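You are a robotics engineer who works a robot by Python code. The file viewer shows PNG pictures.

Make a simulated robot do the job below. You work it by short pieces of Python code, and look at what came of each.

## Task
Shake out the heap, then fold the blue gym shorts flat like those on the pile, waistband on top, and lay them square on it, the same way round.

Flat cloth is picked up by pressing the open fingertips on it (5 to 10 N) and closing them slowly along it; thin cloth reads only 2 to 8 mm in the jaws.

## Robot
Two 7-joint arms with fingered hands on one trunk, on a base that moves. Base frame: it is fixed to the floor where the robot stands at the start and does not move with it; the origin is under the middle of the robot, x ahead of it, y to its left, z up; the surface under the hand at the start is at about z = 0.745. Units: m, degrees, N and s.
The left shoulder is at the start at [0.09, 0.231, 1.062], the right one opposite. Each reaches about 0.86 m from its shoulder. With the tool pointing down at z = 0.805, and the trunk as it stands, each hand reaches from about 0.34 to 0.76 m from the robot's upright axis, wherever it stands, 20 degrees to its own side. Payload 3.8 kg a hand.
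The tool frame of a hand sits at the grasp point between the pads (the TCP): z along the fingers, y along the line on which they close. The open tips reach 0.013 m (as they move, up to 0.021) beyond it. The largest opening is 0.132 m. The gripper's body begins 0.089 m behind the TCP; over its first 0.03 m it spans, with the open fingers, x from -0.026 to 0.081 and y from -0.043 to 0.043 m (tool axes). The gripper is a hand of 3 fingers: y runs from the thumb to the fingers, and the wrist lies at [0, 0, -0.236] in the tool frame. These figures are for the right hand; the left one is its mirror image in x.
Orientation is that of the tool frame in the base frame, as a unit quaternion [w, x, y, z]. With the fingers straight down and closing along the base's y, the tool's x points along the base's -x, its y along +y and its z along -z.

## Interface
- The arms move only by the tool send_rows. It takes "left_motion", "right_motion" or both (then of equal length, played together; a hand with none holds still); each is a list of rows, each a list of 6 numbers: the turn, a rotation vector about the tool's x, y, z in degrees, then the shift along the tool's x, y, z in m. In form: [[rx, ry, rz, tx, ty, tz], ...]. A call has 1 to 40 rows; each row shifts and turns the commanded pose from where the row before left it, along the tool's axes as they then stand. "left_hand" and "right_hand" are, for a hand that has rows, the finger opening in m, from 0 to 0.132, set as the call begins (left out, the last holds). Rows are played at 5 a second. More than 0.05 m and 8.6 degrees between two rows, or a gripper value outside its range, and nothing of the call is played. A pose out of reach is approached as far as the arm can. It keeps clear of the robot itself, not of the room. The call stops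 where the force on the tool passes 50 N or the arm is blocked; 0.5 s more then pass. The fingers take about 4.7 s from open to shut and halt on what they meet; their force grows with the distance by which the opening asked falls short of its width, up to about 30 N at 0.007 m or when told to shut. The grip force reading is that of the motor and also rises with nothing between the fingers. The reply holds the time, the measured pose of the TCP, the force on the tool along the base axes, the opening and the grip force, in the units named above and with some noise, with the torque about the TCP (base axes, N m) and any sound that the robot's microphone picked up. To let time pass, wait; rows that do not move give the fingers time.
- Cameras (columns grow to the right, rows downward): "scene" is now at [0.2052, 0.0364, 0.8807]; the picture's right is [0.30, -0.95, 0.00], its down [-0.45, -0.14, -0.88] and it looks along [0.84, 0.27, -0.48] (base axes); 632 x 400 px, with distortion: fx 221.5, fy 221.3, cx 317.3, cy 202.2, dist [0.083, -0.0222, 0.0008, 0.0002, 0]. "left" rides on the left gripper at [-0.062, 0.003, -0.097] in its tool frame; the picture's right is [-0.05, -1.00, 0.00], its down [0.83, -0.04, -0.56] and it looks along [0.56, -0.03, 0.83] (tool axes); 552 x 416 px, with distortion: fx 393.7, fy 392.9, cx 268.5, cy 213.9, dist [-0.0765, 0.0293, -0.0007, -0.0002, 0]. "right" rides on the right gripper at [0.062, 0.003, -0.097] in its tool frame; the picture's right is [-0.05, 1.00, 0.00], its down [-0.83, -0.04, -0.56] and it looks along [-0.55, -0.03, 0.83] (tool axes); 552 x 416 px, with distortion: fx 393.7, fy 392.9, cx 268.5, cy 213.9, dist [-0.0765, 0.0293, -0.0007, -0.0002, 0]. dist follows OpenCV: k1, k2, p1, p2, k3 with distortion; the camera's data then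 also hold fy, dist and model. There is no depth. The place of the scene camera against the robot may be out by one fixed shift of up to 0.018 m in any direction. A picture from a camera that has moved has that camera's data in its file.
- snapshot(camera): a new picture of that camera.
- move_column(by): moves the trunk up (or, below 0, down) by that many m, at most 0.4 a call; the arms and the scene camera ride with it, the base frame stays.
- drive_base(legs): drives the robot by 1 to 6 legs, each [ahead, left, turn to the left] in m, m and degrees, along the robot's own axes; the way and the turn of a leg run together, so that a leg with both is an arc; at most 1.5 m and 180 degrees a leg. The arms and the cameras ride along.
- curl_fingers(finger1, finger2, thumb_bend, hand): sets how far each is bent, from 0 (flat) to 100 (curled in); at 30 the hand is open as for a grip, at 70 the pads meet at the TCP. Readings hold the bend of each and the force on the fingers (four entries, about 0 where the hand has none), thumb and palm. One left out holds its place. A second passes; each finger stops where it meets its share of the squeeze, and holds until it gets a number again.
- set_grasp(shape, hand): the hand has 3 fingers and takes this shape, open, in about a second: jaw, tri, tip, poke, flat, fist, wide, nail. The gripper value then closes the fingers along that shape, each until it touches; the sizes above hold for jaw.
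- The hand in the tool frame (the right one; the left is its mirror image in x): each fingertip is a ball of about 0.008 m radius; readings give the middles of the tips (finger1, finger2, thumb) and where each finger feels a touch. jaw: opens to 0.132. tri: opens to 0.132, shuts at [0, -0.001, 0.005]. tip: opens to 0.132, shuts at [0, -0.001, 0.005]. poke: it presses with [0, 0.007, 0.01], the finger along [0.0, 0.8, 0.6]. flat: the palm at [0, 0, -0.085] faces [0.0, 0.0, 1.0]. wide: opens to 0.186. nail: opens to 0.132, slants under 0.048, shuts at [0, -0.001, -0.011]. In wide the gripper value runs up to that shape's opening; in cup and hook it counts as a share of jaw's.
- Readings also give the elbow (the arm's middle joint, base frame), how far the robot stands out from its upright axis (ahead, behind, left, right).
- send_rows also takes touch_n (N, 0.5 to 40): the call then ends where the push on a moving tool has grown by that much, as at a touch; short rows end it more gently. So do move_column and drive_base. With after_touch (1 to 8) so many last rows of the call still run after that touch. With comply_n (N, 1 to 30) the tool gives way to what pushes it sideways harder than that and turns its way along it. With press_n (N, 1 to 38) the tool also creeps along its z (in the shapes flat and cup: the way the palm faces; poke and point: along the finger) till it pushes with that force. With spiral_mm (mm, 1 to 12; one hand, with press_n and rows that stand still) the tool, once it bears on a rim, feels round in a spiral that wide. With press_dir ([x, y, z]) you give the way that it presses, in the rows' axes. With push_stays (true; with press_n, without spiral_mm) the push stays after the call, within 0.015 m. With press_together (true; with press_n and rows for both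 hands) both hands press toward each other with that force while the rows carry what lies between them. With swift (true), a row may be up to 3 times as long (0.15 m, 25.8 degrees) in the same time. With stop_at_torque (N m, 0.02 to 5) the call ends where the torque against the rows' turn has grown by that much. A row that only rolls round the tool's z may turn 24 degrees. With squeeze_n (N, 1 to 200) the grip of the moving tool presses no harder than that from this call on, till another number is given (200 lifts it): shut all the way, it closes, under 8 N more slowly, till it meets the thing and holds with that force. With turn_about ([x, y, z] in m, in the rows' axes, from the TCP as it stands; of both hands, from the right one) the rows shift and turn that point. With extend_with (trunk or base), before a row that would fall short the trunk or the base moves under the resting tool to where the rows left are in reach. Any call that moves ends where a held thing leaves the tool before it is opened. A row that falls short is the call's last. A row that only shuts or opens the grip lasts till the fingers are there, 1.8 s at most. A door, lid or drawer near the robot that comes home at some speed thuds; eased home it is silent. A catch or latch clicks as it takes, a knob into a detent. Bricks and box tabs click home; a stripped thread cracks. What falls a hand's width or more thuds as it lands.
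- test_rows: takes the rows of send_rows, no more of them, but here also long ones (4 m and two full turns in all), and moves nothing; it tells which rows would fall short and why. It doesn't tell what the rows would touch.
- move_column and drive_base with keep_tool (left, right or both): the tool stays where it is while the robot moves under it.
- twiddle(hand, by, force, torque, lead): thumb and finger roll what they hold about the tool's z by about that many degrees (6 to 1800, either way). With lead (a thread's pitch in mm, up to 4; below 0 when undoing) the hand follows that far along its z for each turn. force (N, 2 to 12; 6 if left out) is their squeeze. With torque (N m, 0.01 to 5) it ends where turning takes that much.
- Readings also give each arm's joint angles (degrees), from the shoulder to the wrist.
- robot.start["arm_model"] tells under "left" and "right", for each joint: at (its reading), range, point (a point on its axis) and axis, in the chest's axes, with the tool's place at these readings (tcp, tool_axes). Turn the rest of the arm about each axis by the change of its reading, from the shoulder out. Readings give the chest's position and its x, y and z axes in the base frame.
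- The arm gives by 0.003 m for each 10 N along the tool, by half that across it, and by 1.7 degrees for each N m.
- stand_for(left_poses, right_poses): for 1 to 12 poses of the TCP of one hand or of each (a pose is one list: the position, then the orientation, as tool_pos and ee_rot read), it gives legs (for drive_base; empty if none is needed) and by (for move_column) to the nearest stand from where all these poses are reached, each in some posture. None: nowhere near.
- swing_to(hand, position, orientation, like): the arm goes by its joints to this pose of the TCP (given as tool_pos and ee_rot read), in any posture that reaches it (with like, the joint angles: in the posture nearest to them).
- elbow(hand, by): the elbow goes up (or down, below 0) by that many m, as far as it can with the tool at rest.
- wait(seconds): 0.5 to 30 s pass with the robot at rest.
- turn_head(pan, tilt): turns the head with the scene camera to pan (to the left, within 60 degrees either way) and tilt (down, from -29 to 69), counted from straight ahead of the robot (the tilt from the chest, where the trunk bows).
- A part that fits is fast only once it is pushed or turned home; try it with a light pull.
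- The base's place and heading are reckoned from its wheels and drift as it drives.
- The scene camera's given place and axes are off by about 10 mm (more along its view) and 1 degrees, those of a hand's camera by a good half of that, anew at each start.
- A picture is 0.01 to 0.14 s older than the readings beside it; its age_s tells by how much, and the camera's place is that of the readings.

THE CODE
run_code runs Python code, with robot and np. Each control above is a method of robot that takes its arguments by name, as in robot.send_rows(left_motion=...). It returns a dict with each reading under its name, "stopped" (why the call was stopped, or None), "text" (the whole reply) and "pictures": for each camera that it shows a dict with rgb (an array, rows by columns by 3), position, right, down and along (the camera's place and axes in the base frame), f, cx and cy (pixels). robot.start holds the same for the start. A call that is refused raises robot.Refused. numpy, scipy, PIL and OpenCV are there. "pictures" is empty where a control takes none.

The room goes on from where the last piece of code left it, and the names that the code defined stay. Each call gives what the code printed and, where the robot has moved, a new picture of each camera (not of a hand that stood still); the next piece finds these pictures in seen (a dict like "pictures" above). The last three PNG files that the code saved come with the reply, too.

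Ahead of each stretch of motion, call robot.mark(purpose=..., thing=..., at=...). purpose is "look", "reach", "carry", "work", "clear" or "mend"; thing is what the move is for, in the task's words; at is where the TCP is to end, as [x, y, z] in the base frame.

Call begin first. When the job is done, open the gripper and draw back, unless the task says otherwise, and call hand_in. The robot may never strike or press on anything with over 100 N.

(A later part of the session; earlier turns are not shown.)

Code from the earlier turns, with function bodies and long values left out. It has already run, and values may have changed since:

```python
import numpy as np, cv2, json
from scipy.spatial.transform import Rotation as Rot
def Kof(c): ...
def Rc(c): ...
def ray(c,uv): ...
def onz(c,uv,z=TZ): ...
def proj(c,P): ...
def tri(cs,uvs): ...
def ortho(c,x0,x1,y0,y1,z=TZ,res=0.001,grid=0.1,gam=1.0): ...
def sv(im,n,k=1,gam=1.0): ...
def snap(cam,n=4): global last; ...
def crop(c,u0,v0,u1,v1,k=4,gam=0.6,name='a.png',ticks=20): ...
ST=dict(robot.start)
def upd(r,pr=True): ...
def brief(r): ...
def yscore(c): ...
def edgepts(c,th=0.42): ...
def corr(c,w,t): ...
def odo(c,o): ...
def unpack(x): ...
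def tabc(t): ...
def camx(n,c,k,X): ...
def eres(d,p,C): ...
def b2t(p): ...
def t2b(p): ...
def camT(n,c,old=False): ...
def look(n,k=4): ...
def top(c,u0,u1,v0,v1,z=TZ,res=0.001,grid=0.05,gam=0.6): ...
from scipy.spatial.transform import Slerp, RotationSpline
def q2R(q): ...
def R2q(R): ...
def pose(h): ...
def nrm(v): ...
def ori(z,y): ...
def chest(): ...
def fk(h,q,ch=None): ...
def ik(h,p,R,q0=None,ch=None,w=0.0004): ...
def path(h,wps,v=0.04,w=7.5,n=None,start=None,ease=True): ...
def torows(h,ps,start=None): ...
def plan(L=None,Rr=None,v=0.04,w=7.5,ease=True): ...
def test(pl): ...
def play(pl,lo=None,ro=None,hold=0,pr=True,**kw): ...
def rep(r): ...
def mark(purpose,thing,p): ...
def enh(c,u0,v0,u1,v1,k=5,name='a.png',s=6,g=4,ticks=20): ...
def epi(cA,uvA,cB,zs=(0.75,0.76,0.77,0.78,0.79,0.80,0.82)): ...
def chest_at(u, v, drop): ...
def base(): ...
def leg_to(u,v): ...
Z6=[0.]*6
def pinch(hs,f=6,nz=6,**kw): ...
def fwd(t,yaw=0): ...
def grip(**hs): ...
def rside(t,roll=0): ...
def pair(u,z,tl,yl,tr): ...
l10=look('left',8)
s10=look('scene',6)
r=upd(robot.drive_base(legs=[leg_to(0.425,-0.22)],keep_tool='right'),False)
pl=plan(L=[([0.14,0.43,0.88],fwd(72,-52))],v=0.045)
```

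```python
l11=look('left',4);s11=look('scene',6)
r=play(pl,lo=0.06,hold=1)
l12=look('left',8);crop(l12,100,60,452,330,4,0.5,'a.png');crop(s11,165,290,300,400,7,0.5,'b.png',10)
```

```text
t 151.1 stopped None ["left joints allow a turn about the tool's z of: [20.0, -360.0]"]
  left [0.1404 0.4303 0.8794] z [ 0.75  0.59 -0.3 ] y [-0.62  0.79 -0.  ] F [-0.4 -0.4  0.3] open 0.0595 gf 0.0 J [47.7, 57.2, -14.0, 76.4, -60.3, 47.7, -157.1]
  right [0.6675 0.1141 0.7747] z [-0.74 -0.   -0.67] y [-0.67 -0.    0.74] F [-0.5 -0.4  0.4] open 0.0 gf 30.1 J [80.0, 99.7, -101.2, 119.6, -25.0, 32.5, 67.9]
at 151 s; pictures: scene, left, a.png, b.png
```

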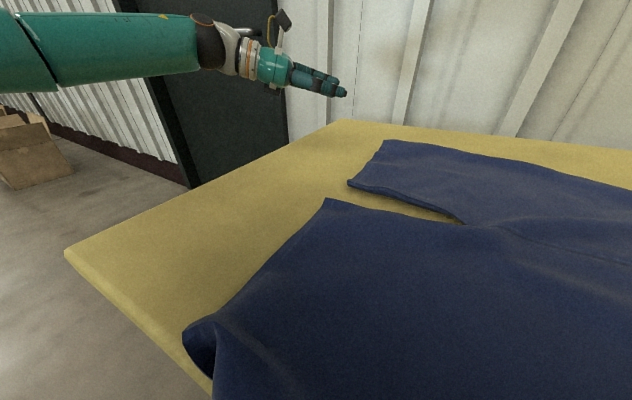

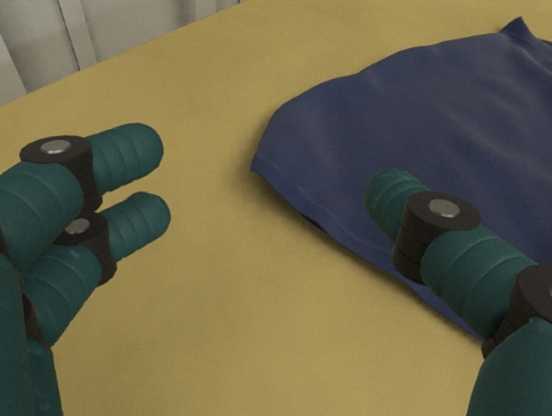

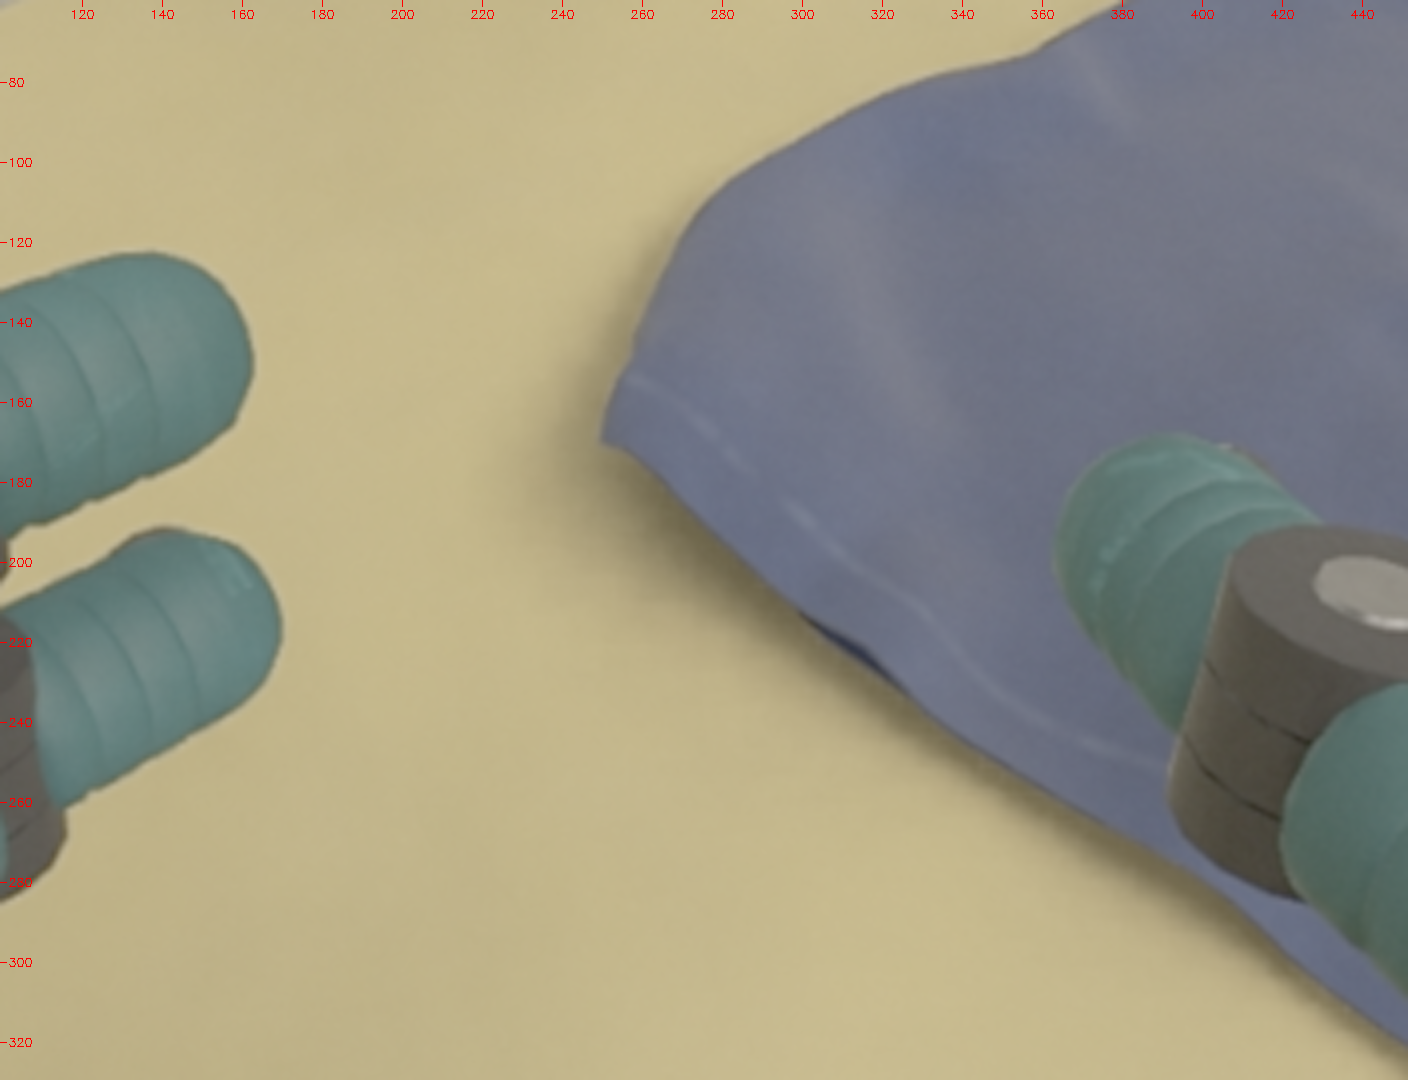

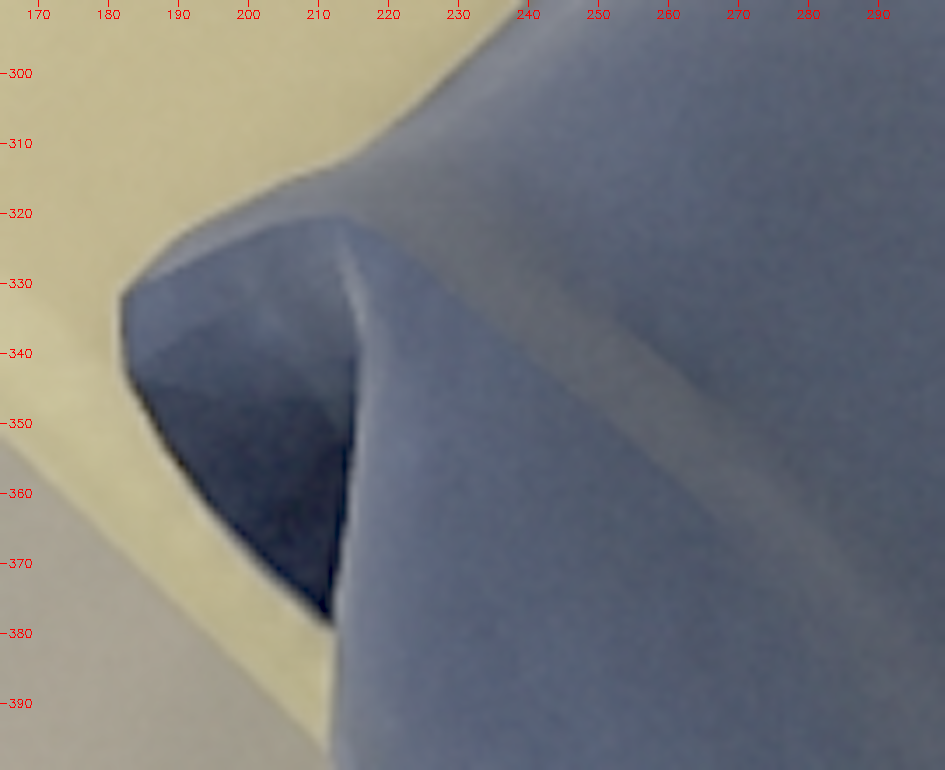

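```python
def rz(R,a): return R@Rot.from_euler('z',a,degrees=True).as_matrix()
def rfold(th,z,roll):
    # tool z given; roll 0: tool x toward -v
    z=nrm(z);x=nrm(np.array([0,-1.,0])-z*(-z[1]));return rz(np.c_[x,np.cross(z,x),z],roll)
pR,RR=pose('right')
def rpath(rollend,zend,zmid=(-0.87,0.1,-0.48)):
    w=[]
    for th in(30,60,90,120,150,180):
        a=np.radians(th);f=th/180
        z=np.array(RR[:,2])*(1-2*f)+np.array(zmid)*2*f if f<=0.5 else np.array(zmid)*(2-2*f)+np.array(zend)*(2*f-1)
        w.append((np.array([0.668,0.275-0.161*np.cos(a),0.775+0.125*np.sin(a)]),rfold(th,z,rollend*f)))
    return w
for re,ze in[(180,(-0.66,0.25,-0.7)),(150,(-0.66,0.25,-0.7)),(130,(-0.6,0.35,-0.7))]:
    pl=plan(Rr=rpath(re,ze),v=0.03);print(re,len(pl['right']));test(pl)
    q=None
    for p,R in pl['right'][::3]+pl['right'][-1:]:
        q,e,a=ik('right',p,R,q);print(np.round(q),round(e,3),round(a))
for t,y in[(0,-125),(15,-125),(25,-125)]:
    print(t,y,*ik('left',np.array([0.228,0.02,0.76]),fwd(t,y),[90,110,-70,130,-60,80,-130]),*ik('left',np.array([0.228,0.02,0.83]),fwd(t,y),[90,110,-70,130,-60,80,-130]))
```

```text
180 27
right hand would fall short: row 19, 20, 21, 22, 23, 24, 25, 26 (row 19: joint 3, 7 at its end (1 is at the shoulder); short by 0.009 m and 4.0 degrees; another posture of the arm reaches the last pose; with extend_with the robot looks for a place from which the rows are in reach)
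right fingertips at the last pose, as now bent (base frame): [[0.928, 0.348, 0.772], [0.923, 0.324, 0.768], [0.918, 0.335, 0.779]]
[ 77. 101. -96. 120. -26.  34.  72.] 0.0 0
[ 79. 104. -94. 121. -22.  38.  92.] 0.0 0
[ 81. 105. -90. 118. -18.  43. 114.] 0.0 0
[ 91. 101. -96. 110. -13.  47. 135.] 0.0 0
[ 108.   93. -114.   98.   -1.   52.  150.] 0.0 0
[ 120.   82. -131.   86.   12.   53.  164.] 0.0 0
[ 123.   69. -146.   76.   32.   55.  171.] 0.005 4
[ 119.   66. -146.   80.   50.   42.  171.] 0.018 14
[ 118.   63. -146.   86.   72.   27.  171.] 0.024 18
[ 118.   61. -146.   87.   81.   23.  171.] 0.025 19
150 23
right hand would fall short: row 19, 20, 21, 22 (row 19: joint 3, 7 at its end (1 is at the shoulder); short by 0.009 m and 4.0 degrees; another posture of the arm reaches the last pose; with extend_with the robot looks for a place from which the rows are in reach)
right fingertips at the last pose, as now bent (base frame): [[0.923, 0.347, 0.776], [0.928, 0.327, 0.764], [0.918, 0.331, 0.777]]
[ 77. 101. -96. 120. -26.  34.  72.] 0.0 0
[ 78. 105. -92. 121. -21.  39.  92.] 0.0 0
[ 82. 104. -89. 115. -16.  45. 115.] 0.0 0
[ 93.  98. -96. 104. -10.  50. 134.] 0.0 0
[ 110.   87. -116.   90.    1.   53.  149.] 0.0 0
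[ 118.   73. -132.   75.   14.   54.  164.] 0.0 0
[ 117.   60. -146.   65.   35.   53.  171.] 0.004 3
[ 114.   58. -146.   72.   51.   39.  171.] 0.013 11
[ 114.   58. -146.   72.   53.   38.  171.] 0.014 11
130 20
every row is in reach
right fingertips at the last pose, as now bent (base frame): [[0.92, 0.345, 0.779], [0.93, 0.331, 0.762], [0.919, 0.329, 0.774]]
[ 77. 101. -97. 120. -26.  34.  72.] 0.0 0
[ 80. 105. -93. 120. -20.  40.  92.] 0.0 0
[ 85. 103. -90. 112. -15.  47. 116.] 0.0 0
[ 96.  93. -98.  96.  -6.  53. 133.] 0.0 0
[ 112.   81. -119.   83.    3.   50.  150.] 0.0 0
[ 115.   68. -132.   71.   17.   45.  163.] 0.0 0
[ 114.   59. -142.   68.   32.   38.  171.] 0.0 0
[ 115.   57. -144.   67.   36.   37.  171.] 0.0 0
0 -125 [  40.2833   49.9081  -36.351   143.     -120.715   114.     -137.508 ] 0.017824561060355355 5.386080329510248 [  56.8355   55.4964  -35.7587  143.      -97.0891  114.     -126.5701] 0.027972282054578756 9.374461912671169
15 -125 [  26.9282   51.0193  -19.0742  143.     -111.8115  106.5354 -149.6888] 0.0021470081771550577 0.6863916730213003 [  37.8447   51.885   -12.7113  143.      -93.3292  114.     -140.717 ] 0.012908212289154935 4.36053652386118
25 -125 [  46.4003   80.8436  -48.5909  139.2646  -93.8633   66.7005 -151.7959] 6.529034775489258e-05 0.02046027225921158 [  32.2783   63.3546  -11.5563  143.      -86.654    97.5173 -146.6778] 0.0009327824704054314 0.3153564005143182
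at 151 s; pictures: scene
```

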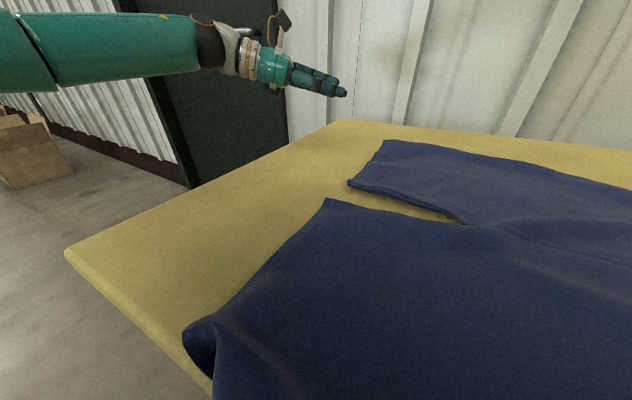

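```python
Rg=fwd(36,-110)
pl=plan(L=[([0.17,0.2,0.89],fwd(55,-85)),([0.20,0.035,0.835],Rg)],v=0.045)
test(pl)
mark('reach','near hem corner of the blue gym shorts',[0.23,0.02,0.765])
r=play(pl,lo=0.045,hold=1)
l13=look('left',8);s13=look('scene',6);crop(l13,60,0,500,416,2.5,0.5,'a.png');crop(s13,100,200,330,400,4.5,0.5,'b.png',10)
```

```text
every row is in reach
left fingertips at the last pose, as now bent (base frame): [[0.502, -0.058, 0.839], [0.484, -0.052, 0.825], [0.47, -0.128, 0.833]]
t 154.0 stopped None ["left joints allow a turn about the tool's z of: [20.0, -340.0]"]
  left [0.1991 0.0346 0.8359] z [ 0.55 -0.2  -0.81] y [ 0.34  0.94 -0.  ] F [-0.3  0.2 -0.1] open 0.0442 gf 0.0 J [15.6, 89.4, -7.3, 136.4, -68.8, 64.8, -158.9]
  right [0.6675 0.1141 0.7746] z [-0.74 -0.   -0.67] y [-0.67 -0.    0.74] F [-0.5 -0.4  0.5] open 0.0 gf 30.1 J [80.1, 99.9, -101.1, 119.7, -25.0, 32.5, 68.0]
at 154 s; pictures: scene, left, a.png, b.png
```

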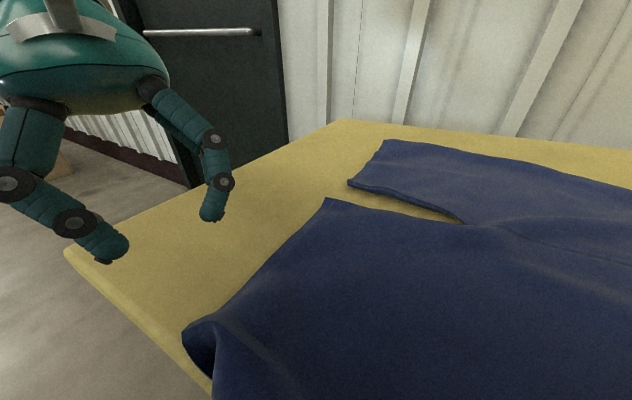

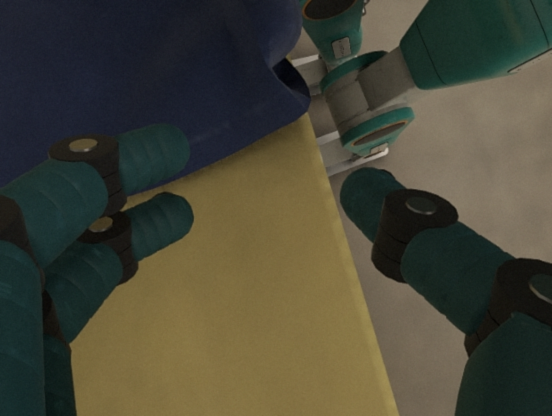

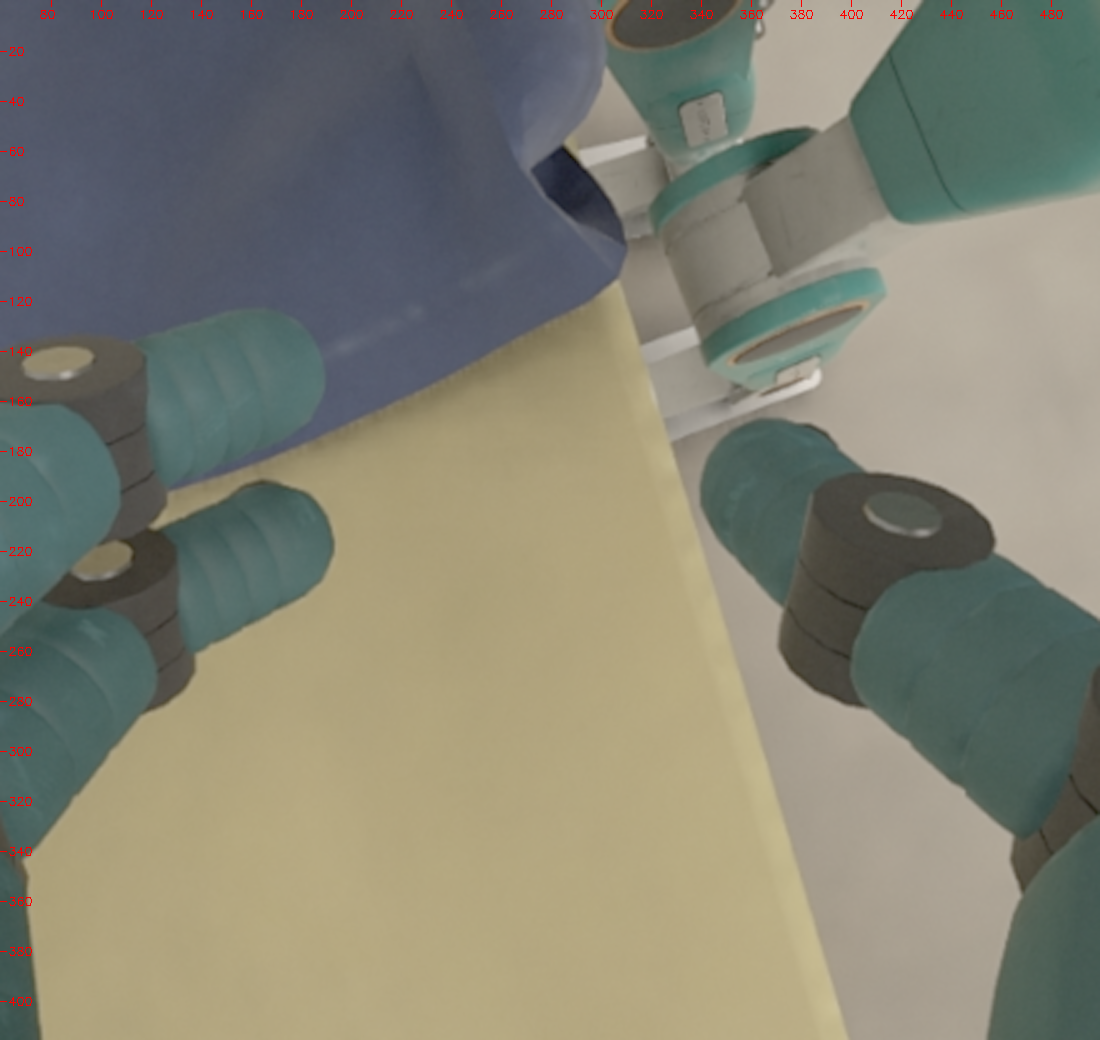

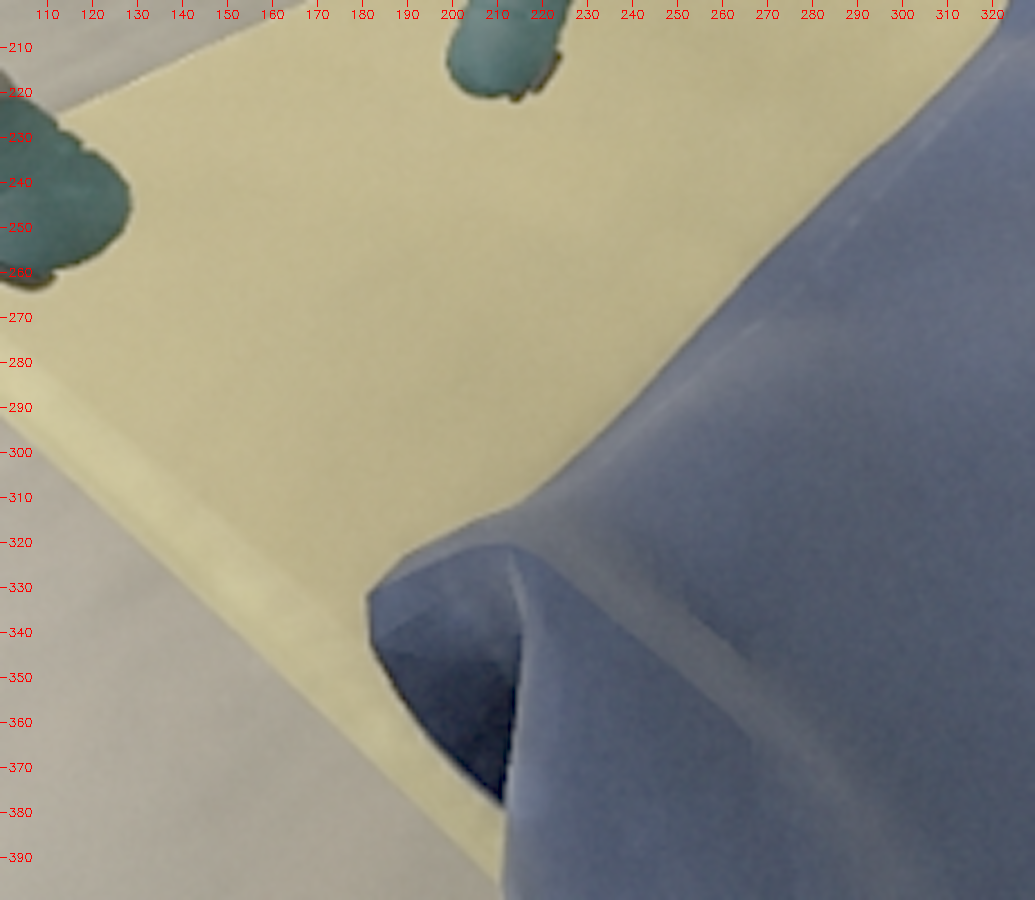

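```python
for a,b in[([182,332],[306,111]),([213,322],[272,68]),([212,379],[286,58]),([183,343],[310,97])]:
    print(a,b,tri([s13,l13],[a,b]))
p,R=pose('left');tips=np.array([p+R@np.array(t) for t in ST['left_fingertips']]);print(tips,proj(s13,tips),proj(l13,tips))
print('edge',onz(l13,[[310,115],[398,415]]))
sv(top(l13,0.17,0.32,-0.04,0.11,0.765,0.0002,0.02),'a.png')
```

```text
[182, 332] [306, 111] (array([ 0.2367, -0.0034,  0.7747]), [0.0012, 0.0012])
[213, 322] [272, 68] (array([0.2568, 0.0083, 0.7854]), [0.0001, 0.0001])
[212, 379] [286, 58] (array([ 0.2702, -0.0075,  0.7566]), [0.0026, 0.0026])
[183, 343] [310, 97] (array([ 0.243 , -0.0073,  0.7731]), [0.001, 0.001])
[[0.221  0.0587 0.8389]
 [0.2028 0.0658 0.8242]
 [0.1911 0.0053 0.8332]] [[220.8773 208.9958]
 [217.4651 212.5776]
 [127.492  241.7946]] [[151.2342 158.0159]
 [158.4336 226.4257]
 [354.8037 202.4581]]
edge [[ 0.2419 -0.0102  0.745 ]
 [ 0.0746 -0.0061  0.745 ]]
at 154 s; pictures: a.png
```

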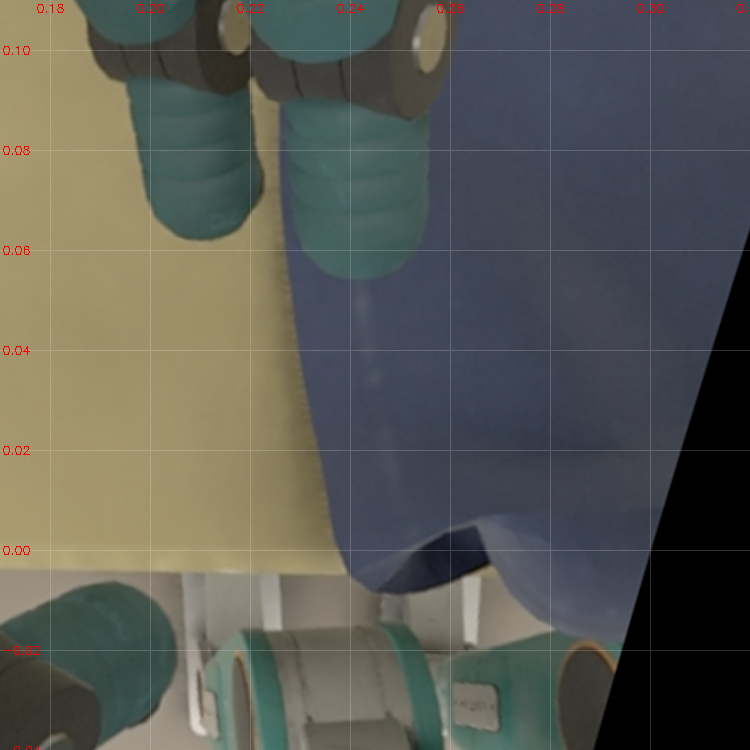

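```python
Rg=fwd(32,-105)
pl=plan(L=[([0.243,0.003,0.80],Rg),([0.25,0.002,0.771],Rg)],v=0.025)
test(pl)
r=play(pl,lo=0.038)
pinch(['left'],f=5,nz=5,press_dir=[float(a) for a in Rg.T@[0,0,-1.]])
l13=look('left',4);crop(l13,60,0,500,416,2.5,0.5,'a.png')
```

```text
left hand would fall short: row 3, 4 (row 3: joint 4 at its end (1 is at the shoulder); short by 0.007 m and 1.0 degrees; another posture of the arm reaches the last pose; with extend_with the robot looks for a place from which the rows are in reach)
left fingertips at the last pose, as now bent (base frame): [[0.55, -0.094, 0.773], [0.53, -0.089, 0.76], [0.527, -0.151, 0.768]]
t 155.1 stopped None ['left hand out of reach, approached as far as the arm can: row 3 (row 3: joint 4 at its end (1 is at the shoulder); short by 0.007 m and 1.0 degrees)', "left joints allow a turn about the tool's z of: [30.0, -310.0]"]
  left [0.228  0.0117 0.819 ] z [ 0.53 -0.16 -0.83] y [ 0.3   0.96 -0.  ] F [-0.3 -0.1  0. ] open 0.0384 gf 0.2 J [14.8, 75.8, -6.4, 143.7, -84.4, 72.6, -144.1]
  right [0.6675 0.1141 0.7747] z [-0.74 -0.   -0.67] y [-0.67 -0.    0.74] F [-0.3 -0.6  0.5] open 0.0 gf 29.7 J [79.9, 99.6, -101.2, 119.4, -24.9, 32.4, 67.8]
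t 156.4 stopped None ['left_mean force: [-0.26, 0.0, -0.09]', 'right_mean force: [-0.32, -0.48, 0.45]', "left joints allow a turn about the tool's z of: [30.0, -310.0]"]
  left [0.2319 0.0101 0.8125] z [ 0.53 -0.16 -0.83] y [ 0.3   0.96 -0.  ] F [-0.2  0.   0.1] open 0.0384 gf 0.2 J [15.3, 75.0, -8.4, 143.8, -86.2, 72.3, -143.6]
  right [0.6675 0.114  0.7745] z [-0.74 -0.   -0.67] y [-0.67 -0.    0.74] F [-0.3 -0.5  0.4] open 0.0 gf 29.7 J [79.9, 99.6, -101.2, 119.4, -24.9, 32.4, 67.8]
t 159.1 stopped None ['left_mean force: [-0.12, 0.09, -0.02]', 'right_mean force: [-0.3, -0.47, 0.47]', "left joints allow a turn about the tool's z of: [20.0, -310.0]"]
  left [0.2321 0.0106 0.8071] z [ 0.53 -0.16 -0.83] y [ 0.3   0.96 -0.  ] F [-0.4 -0.1 -0.2] open 0.0 gf 2.5 J [15.4, 74.4, -9.4, 143.4, -87.2, 72.1, -144.0]
  right [0.6675 0.114  0.7745] z [-0.74 -0.   -0.67] y [-0.67 -0.    0.74] F [-0.3 -0.5  0.4] open 0.0 gf 30.5 J [79.9, 99.6, -101.2, 119.4, -24.9, 32.4, 67.8]
left [[-0.0119, 0.0025, 0.0035], [0.0119, 0.0024, 0.0044], [0.0004, -0.005, 0.0021]] [0.0, 0.0, 0.0, 0.0, 0.0, 0.0]
at 159 s; pictures: scene, left, a.png
```

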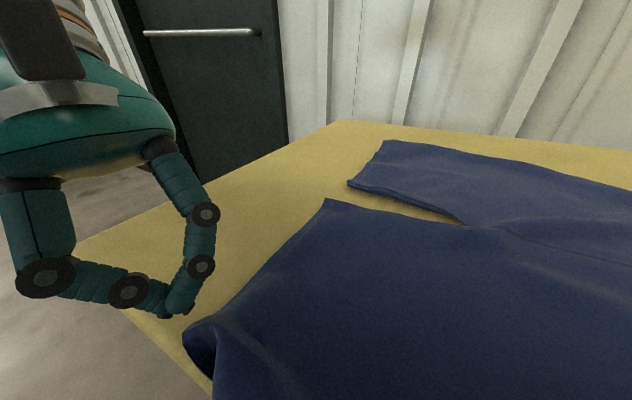

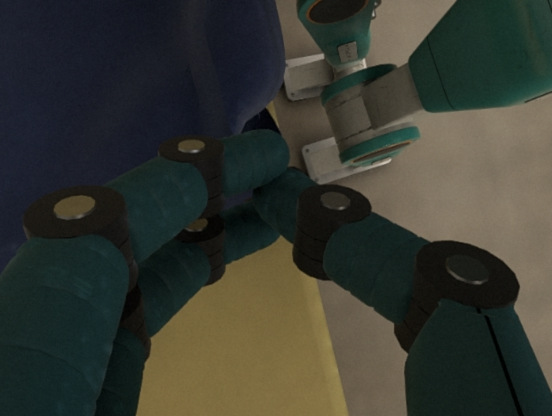

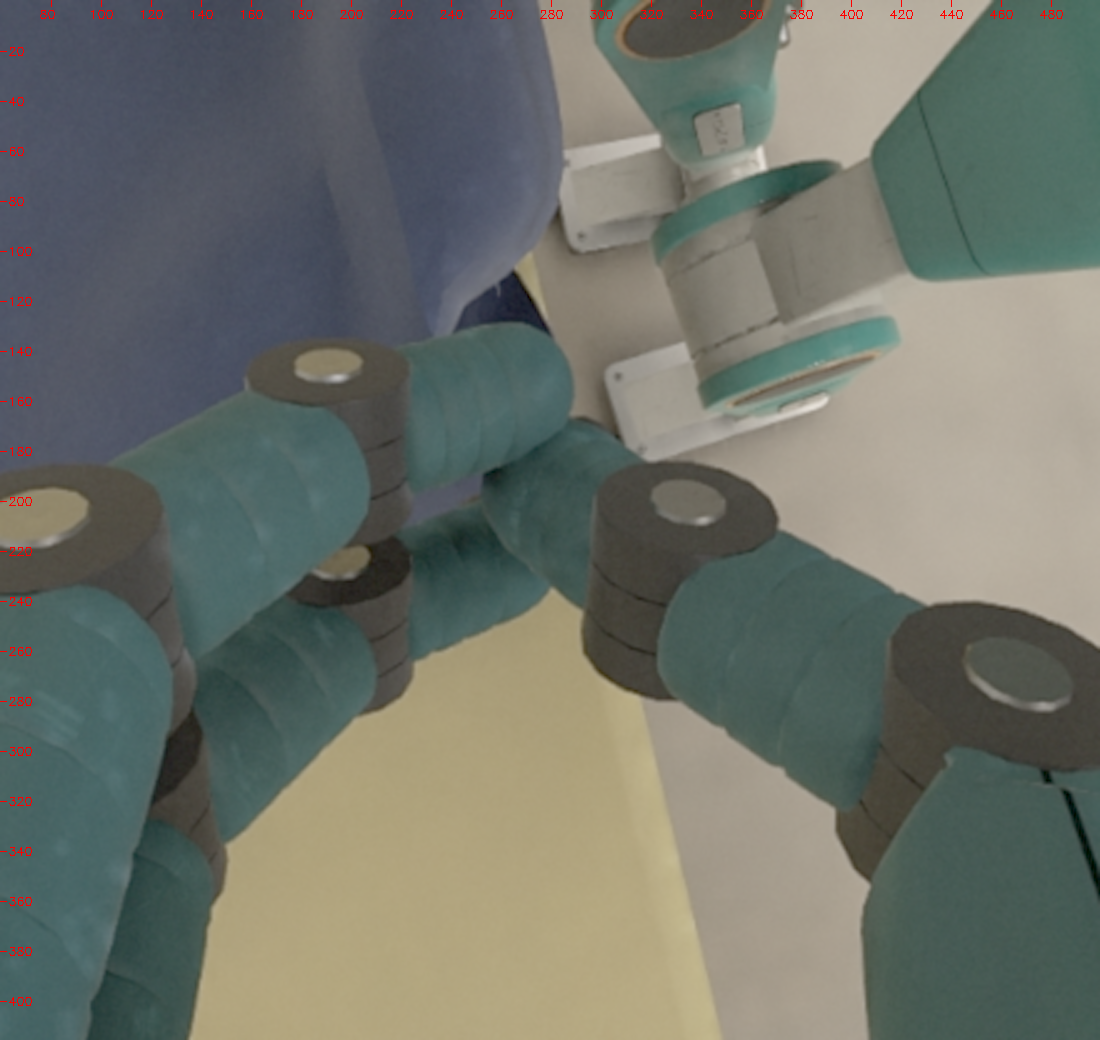

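```python
def ok(pl):
    t=robot.test_rows(**{h+'_motion':torows(h,p) for h,p in pl.items()})['text']
    good='every row is in reach' in t
    if not good: print(t)
    return good
def go(pl,**kw):
    assert ok(pl),'out of reach'
    return play(pl,**kw)
Rg=fwd(42,-110)
pl=plan(L=[([0.24,0.004,0.80],Rg),([0.248,0.002,0.772],Rg)],v=0.02,w=4)
assert ok(pl)
mark('mend','near hem corner of the blue gym shorts',[0.248,0.002,0.77])
r=upd(robot.send_rows(left_motion=[Z6],left_hand=0.038),False);print(ST['left_opening'])
pl=plan(L=[([0.24,0.004,0.80],Rg),([0.248,0.002,0.772],Rg)],v=0.02,w=4)
r=go(pl,hold=1)
l13=look('left',4);crop(l13,60,0,500,416,2.5,0.5,'a.png')
```

```text
0.0374
t 161.7 stopped None ["left joints allow a turn about the tool's z of: [10.0, -330.0]"]
  left [0.2487 0.0021 0.7719] z [ 0.63 -0.23 -0.74] y [ 0.34  0.94 -0.  ] F [-0.5 -0.2  0.1] open 0.0374 gf 0.1 J [13.1, 67.8, -14.9, 136.4, -86.4, 70.3, -156.2]
  right [0.6675 0.114  0.7746] z [-0.74 -0.   -0.67] y [-0.67 -0.    0.74] F [-0.3 -0.5  0.5] open 0.0 gf 29.9 J [79.9, 99.6, -101.2, 119.5, -24.9, 32.4, 67.8]
at 162 s; pictures: scene, left, a.png
```

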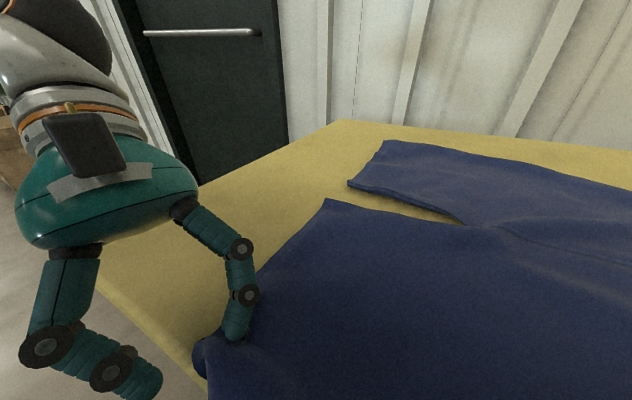

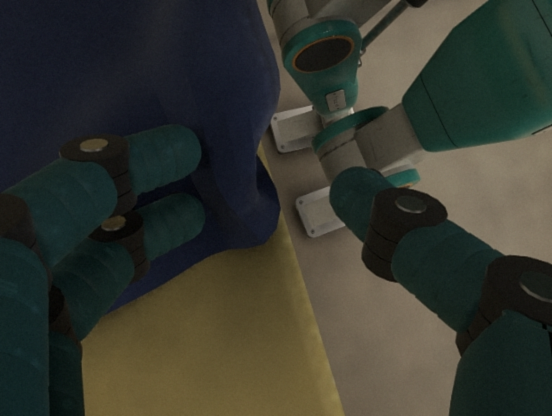

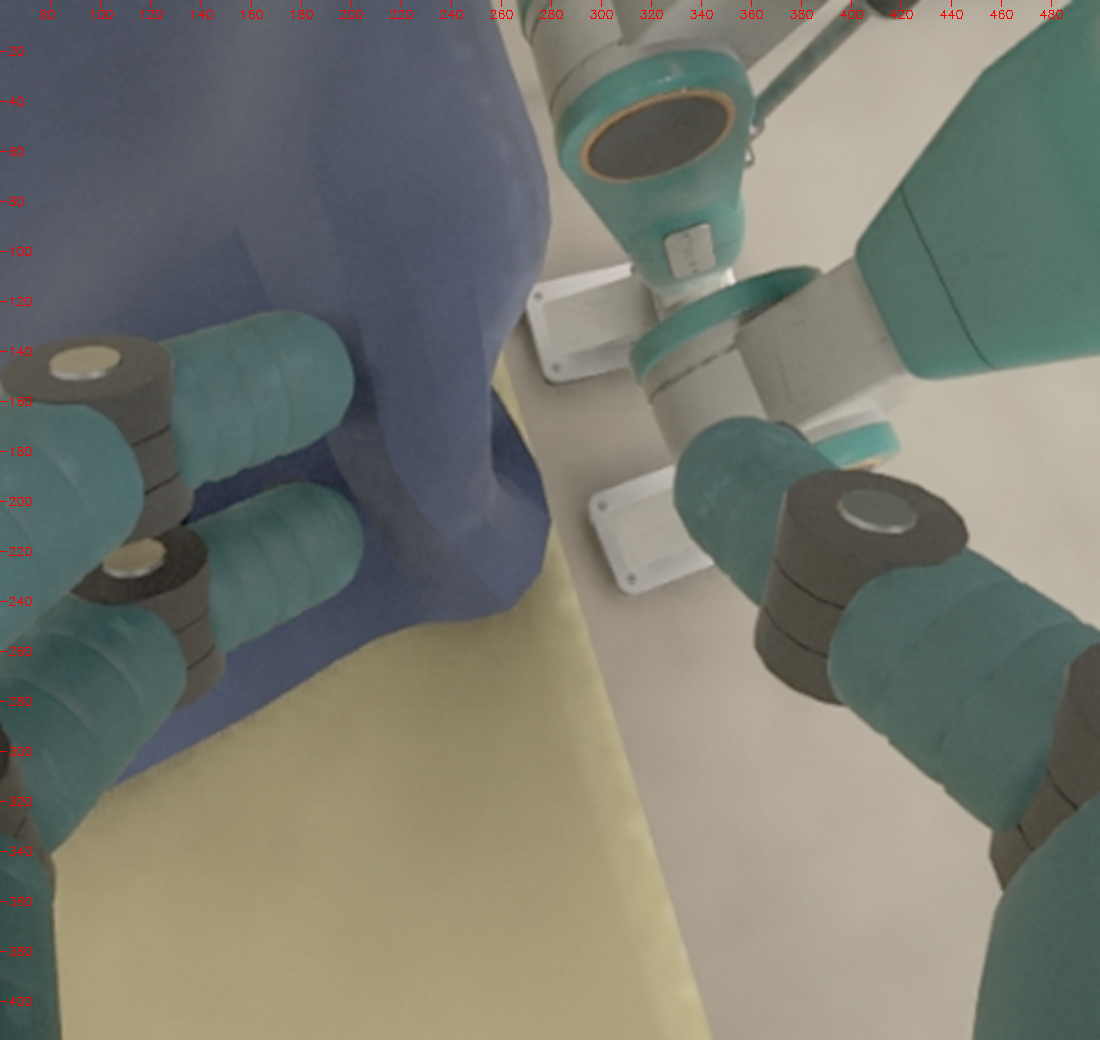

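```python
mark('reach','near hem corner of the blue gym shorts',[0.248,0.004,0.767])
r=go({'left':[(np.array([0.247,0.006,0.769]),Rg)]},pr=False)
pinch(['left'],f=4,nz=3,press_dir=[float(a) for a in Rg.T@[0,0,-1.]])
l13=look('left',4);crop(l13,60,0,500,416,2.5,0.5,'a.png')
```

```text
t 163.2 stopped None ['left_mean force: [-0.2, -0.06, 0.22]', 'right_mean force: [-0.31, -0.45, 0.52]', "left joints allow a turn about the tool's z of: [10.0, -330.0]"]
  left [0.2489 0.0053 0.7668] z [ 0.63 -0.23 -0.74] y [ 0.34  0.94 -0.  ] F [-0.3 -0.1  0.3] open 0.0385 gf 0.0 J [13.8, 67.2, -15.8, 135.3, -86.9, 70.4, -156.6]
  right [0.6675 0.114  0.7745] z [-0.74 -0.   -0.67] y [-0.67 -0.    0.74] F [-0.4 -0.4  0.5] open 0.0 gf 30.4 J [79.9, 99.6, -101.2, 119.4, -24.9, 32.4, 67.8]
t 166.7 stopped None ['left_mean force: [-0.27, 0.3, 3.09]', 'left_touch: [-, [0.0159, 0.0078, 0.0145], -]', 'right_mean force: [-0.32, -0.46, 0.48]', "left joints allow a turn about the tool's z of: [10.0, -330.0]"]
  left [0.2485 0.0055 0.7672] z [ 0.63 -0.23 -0.74] y [0.34 0.94 0.  ] F [0.1 0.2 3.3] open 0.0 gf 29.8 J [13.7, 67.2, -15.7, 135.3, -86.8, 70.4, -156.8]
  right [0.6676 0.114  0.7745] z [-0.74 -0.   -0.67] y [-0.67 -0.    0.74] F [-0.3 -0.4  0.5] open 0.0 gf 30.3 J [79.9, 99.6, -101.2, 119.4, -24.9, 32.4, 67.8]
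left [[-0.012, -0.0001, 0.0026], [0.0117, 0.0097, 0.0067], [-0.0006, -0.0003, 0.0033]] [0.0, 1.8, 0.1, 0.0, 0.1, 0.0]
at 167 s; pictures: scene, left, a.png
```

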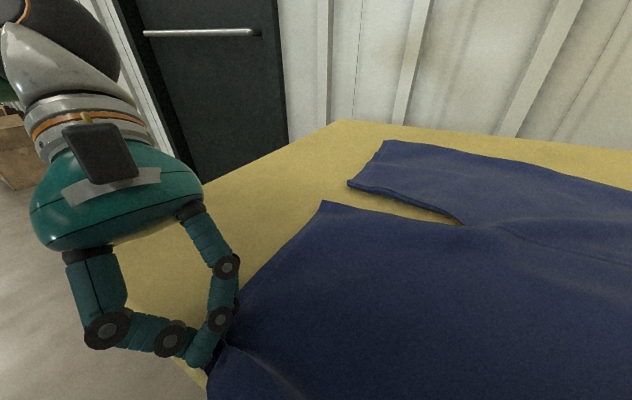

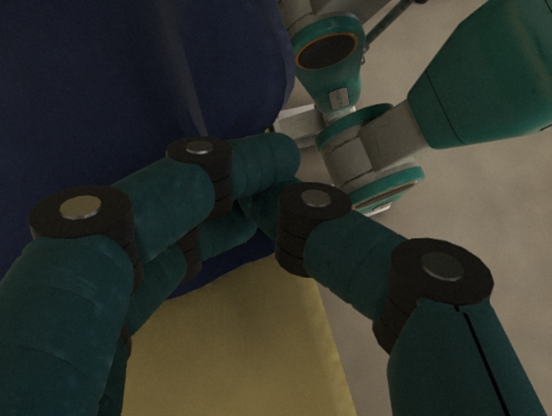

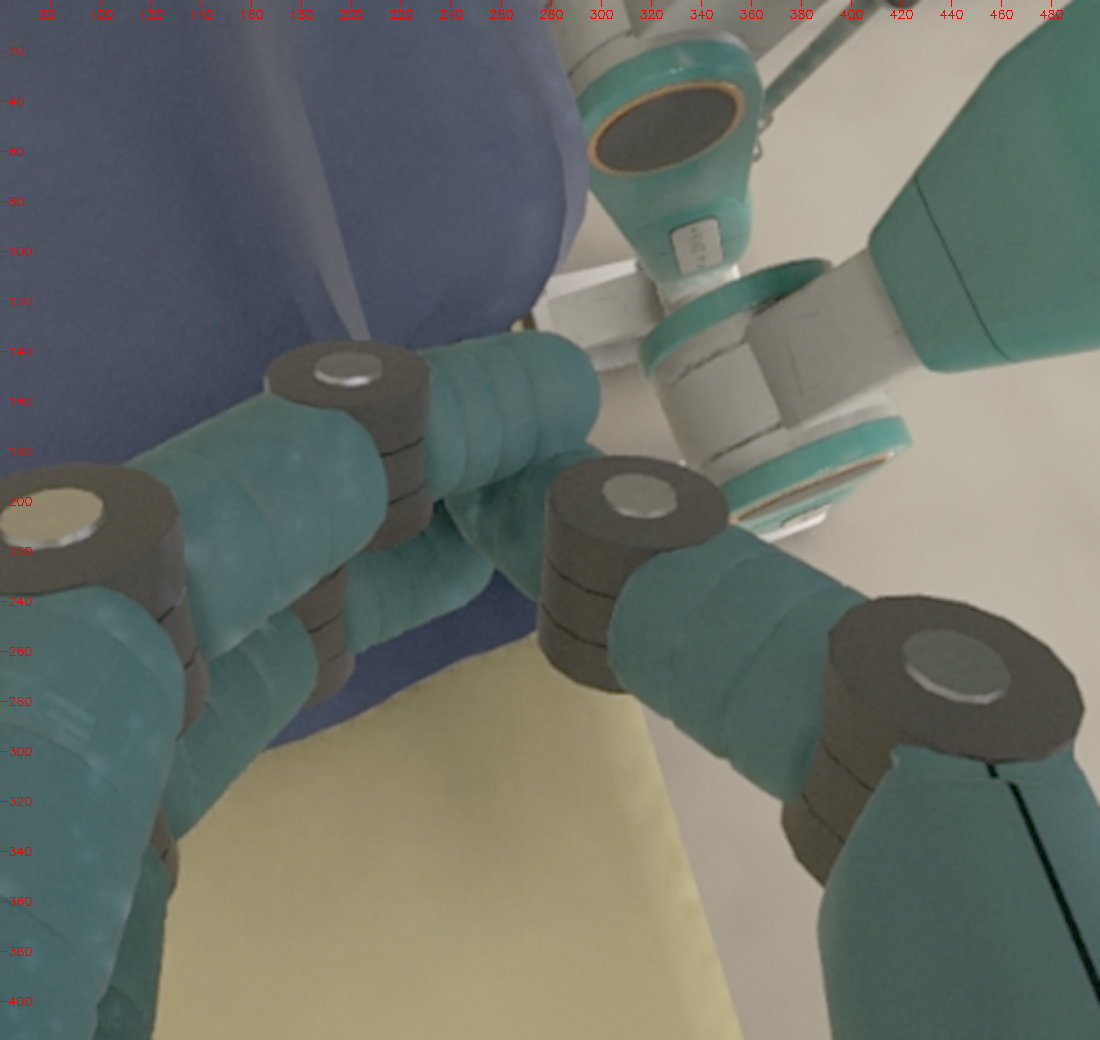

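```python
pL0,RL0=pose('left');pR0,RR=pose('right')
RLe=ori([0.38,0.53,-0.755],[-0.68,0.73,0]);RLm=fwd(55,-80)
slL=Slerp([0,90,180],Rot.from_matrix([RL0,RLm,RLe]))
def fold1(th):
    a=np.radians(th);f=th/180
    pl_=np.array([0.248-0.005*f-0.004*np.sin(a),0.268-0.2625*np.cos(a),0.768+0.022*f+0.205*np.sin(a)])
    zm=np.array([-0.87,0.1,-0.48]);ze=np.array([-0.62,0.33,-0.7])
    z=RR[:,2]*(1-2*f)+zm*2*f if f<=0.5 else zm*(2-2*f)+ze*(2*f-1)
    pr_=np.array([0.668+0.003*np.sin(a)+0.003*f,0.275-0.161*np.cos(a),0.775+0.008*f+0.125*np.sin(a)])
    return (pl_,slL(th).as_matrix()),(pr_,rfold(th,z,128*f))
def seq(fn,ts):
    w=[fn(t) for t in ts];return {'left':[a for a,b in w],'right':[b for a,b in w]}
full=seq(fold1,np.linspace(0,180,25)[1:])
print(ok(full),[round(float(np.linalg.norm(a[0]-b[0])),3) for a,b in zip(full['left'],full['right'])])
```

```text
True [0.435, 0.436, 0.436, 0.437, 0.437, 0.437, 0.438, 0.438, 0.438, 0.438, 0.438, 0.438, 0.439, 0.439, 0.439, 0.439, 0.44, 0.44, 0.44, 0.44, 0.44, 0.439, 0.439, 0.438]
at 167 s; pictures: scene
```

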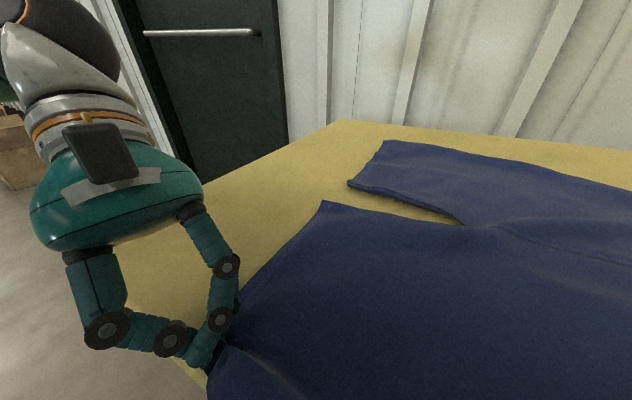

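```python
mark('work','fold the blue gym shorts leg on leg',fold1(180)[0][0])
r=go(seq(fold1,[3,9,16,23,30,37,43,47]),hold=1)
s14=look('scene',2);crop(s14,0,0,632,400,2.2,0.55,'a.png');print(ST['left_fingertips'])
```

```text
t 168.8 stopped None ["left joints allow a turn about the tool's z of: [40.0, -330.0]", "right joints allow a turn about the tool's z of: [70.0, -280.0]"]
  left [0.2446 0.089  0.922 ] z [ 0.75 -0.05 -0.66] y [0.08 1.   0.01] F [ 0.2  0.1 -0.7] open 0.0 gf 13.1 J [21.3, 75.6, 5.8, 134.9, -64.1, 69.4, -139.1]
  right [0.6713 0.1648 0.8686] z [-0.82  0.05 -0.58] y [-0.46  0.55  0.7 ] F [-0.7 -0.7  0.1] open 0.0 gf 29.8 J [87.8, 105.1, -96.4, 116.3, -16.4, 44.2, 104.2]
[[-0.0118, 0.0004, 0.0039], [0.0117, 0.0097, 0.0067], [-0.0006, -0.0009, 0.005]]
at 169 s; pictures: scene, right, left, a.png
```

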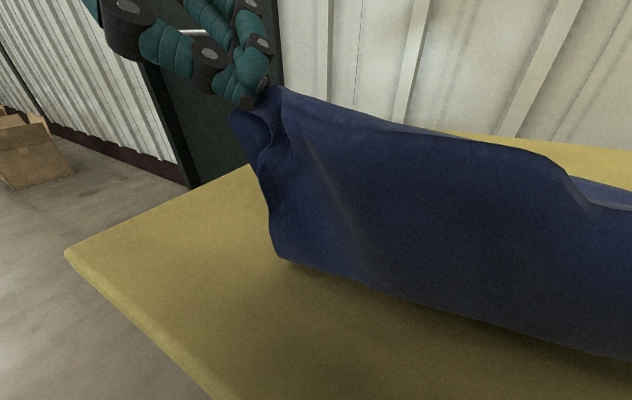

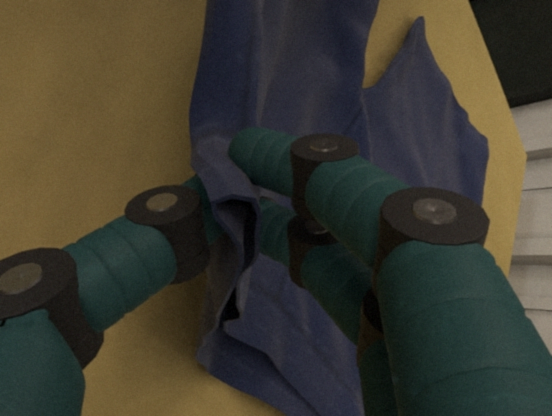

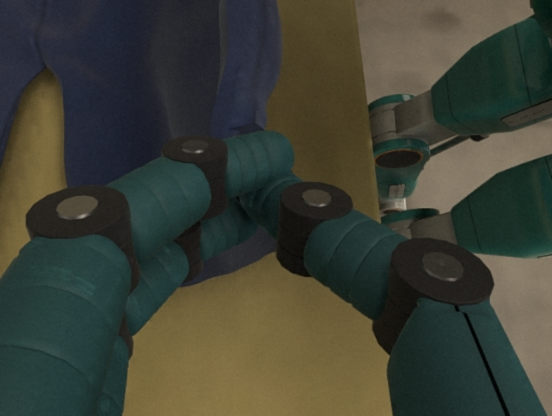

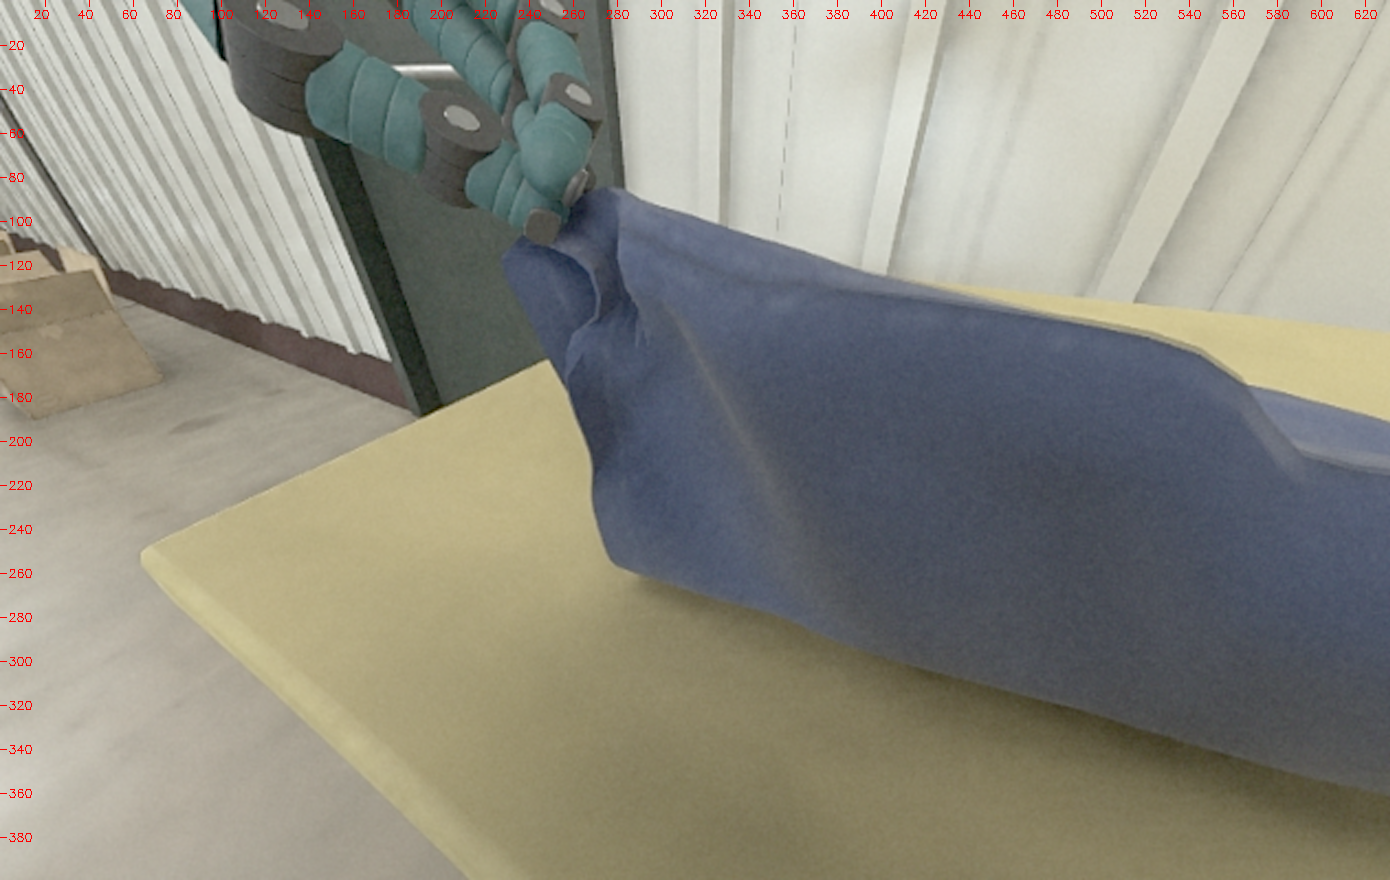

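```python
r=go(seq(fold1,[50,56]+list(np.arange(63.5,147,7.5))+[151,154]),hold=1)
r=upd(robot.turn_head(pan=0,tilt=35),False)
s14=look('scene',4);crop(s14,0,0,632,400,2.2,0.55,'a.png');print(ST['left_fingertips'])
sv(top(s14,0.1,0.8,0.1,0.65,0.755,0.0006),'b.png')
```

```text
t 173.0 stopped None ["left joints allow a turn about the tool's z of: [40.0, -300.0]", "right joints allow a turn about the tool's z of: [10.0, -360.0]"]
  left [0.2407 0.5039 0.8761] z [ 0.53  0.45 -0.72] y [-0.6   0.8   0.05] F [ 0.5 -0.7 -0.3] open 0.0 gf 13.8 J [79.0, 48.1, -35.6, 63.9, -95.3, 60.1, -125.7]
  right [0.6717 0.4197 0.8376] z [-0.71  0.27 -0.65] y [ 0.42  0.91 -0.07] F [-1.  -0.4  0. ] open 0.0 gf 30.0 J [109.7, 69.0, -121.4, 68.5, 5.5, 45.2, 172.6]
[[-0.0119, 0.0009, 0.0032], [0.0117, 0.0097, 0.0067], [-0.0006, -0.0009, 0.005]]
at 174 s; pictures: scene, right, left, a.png, b.png
```

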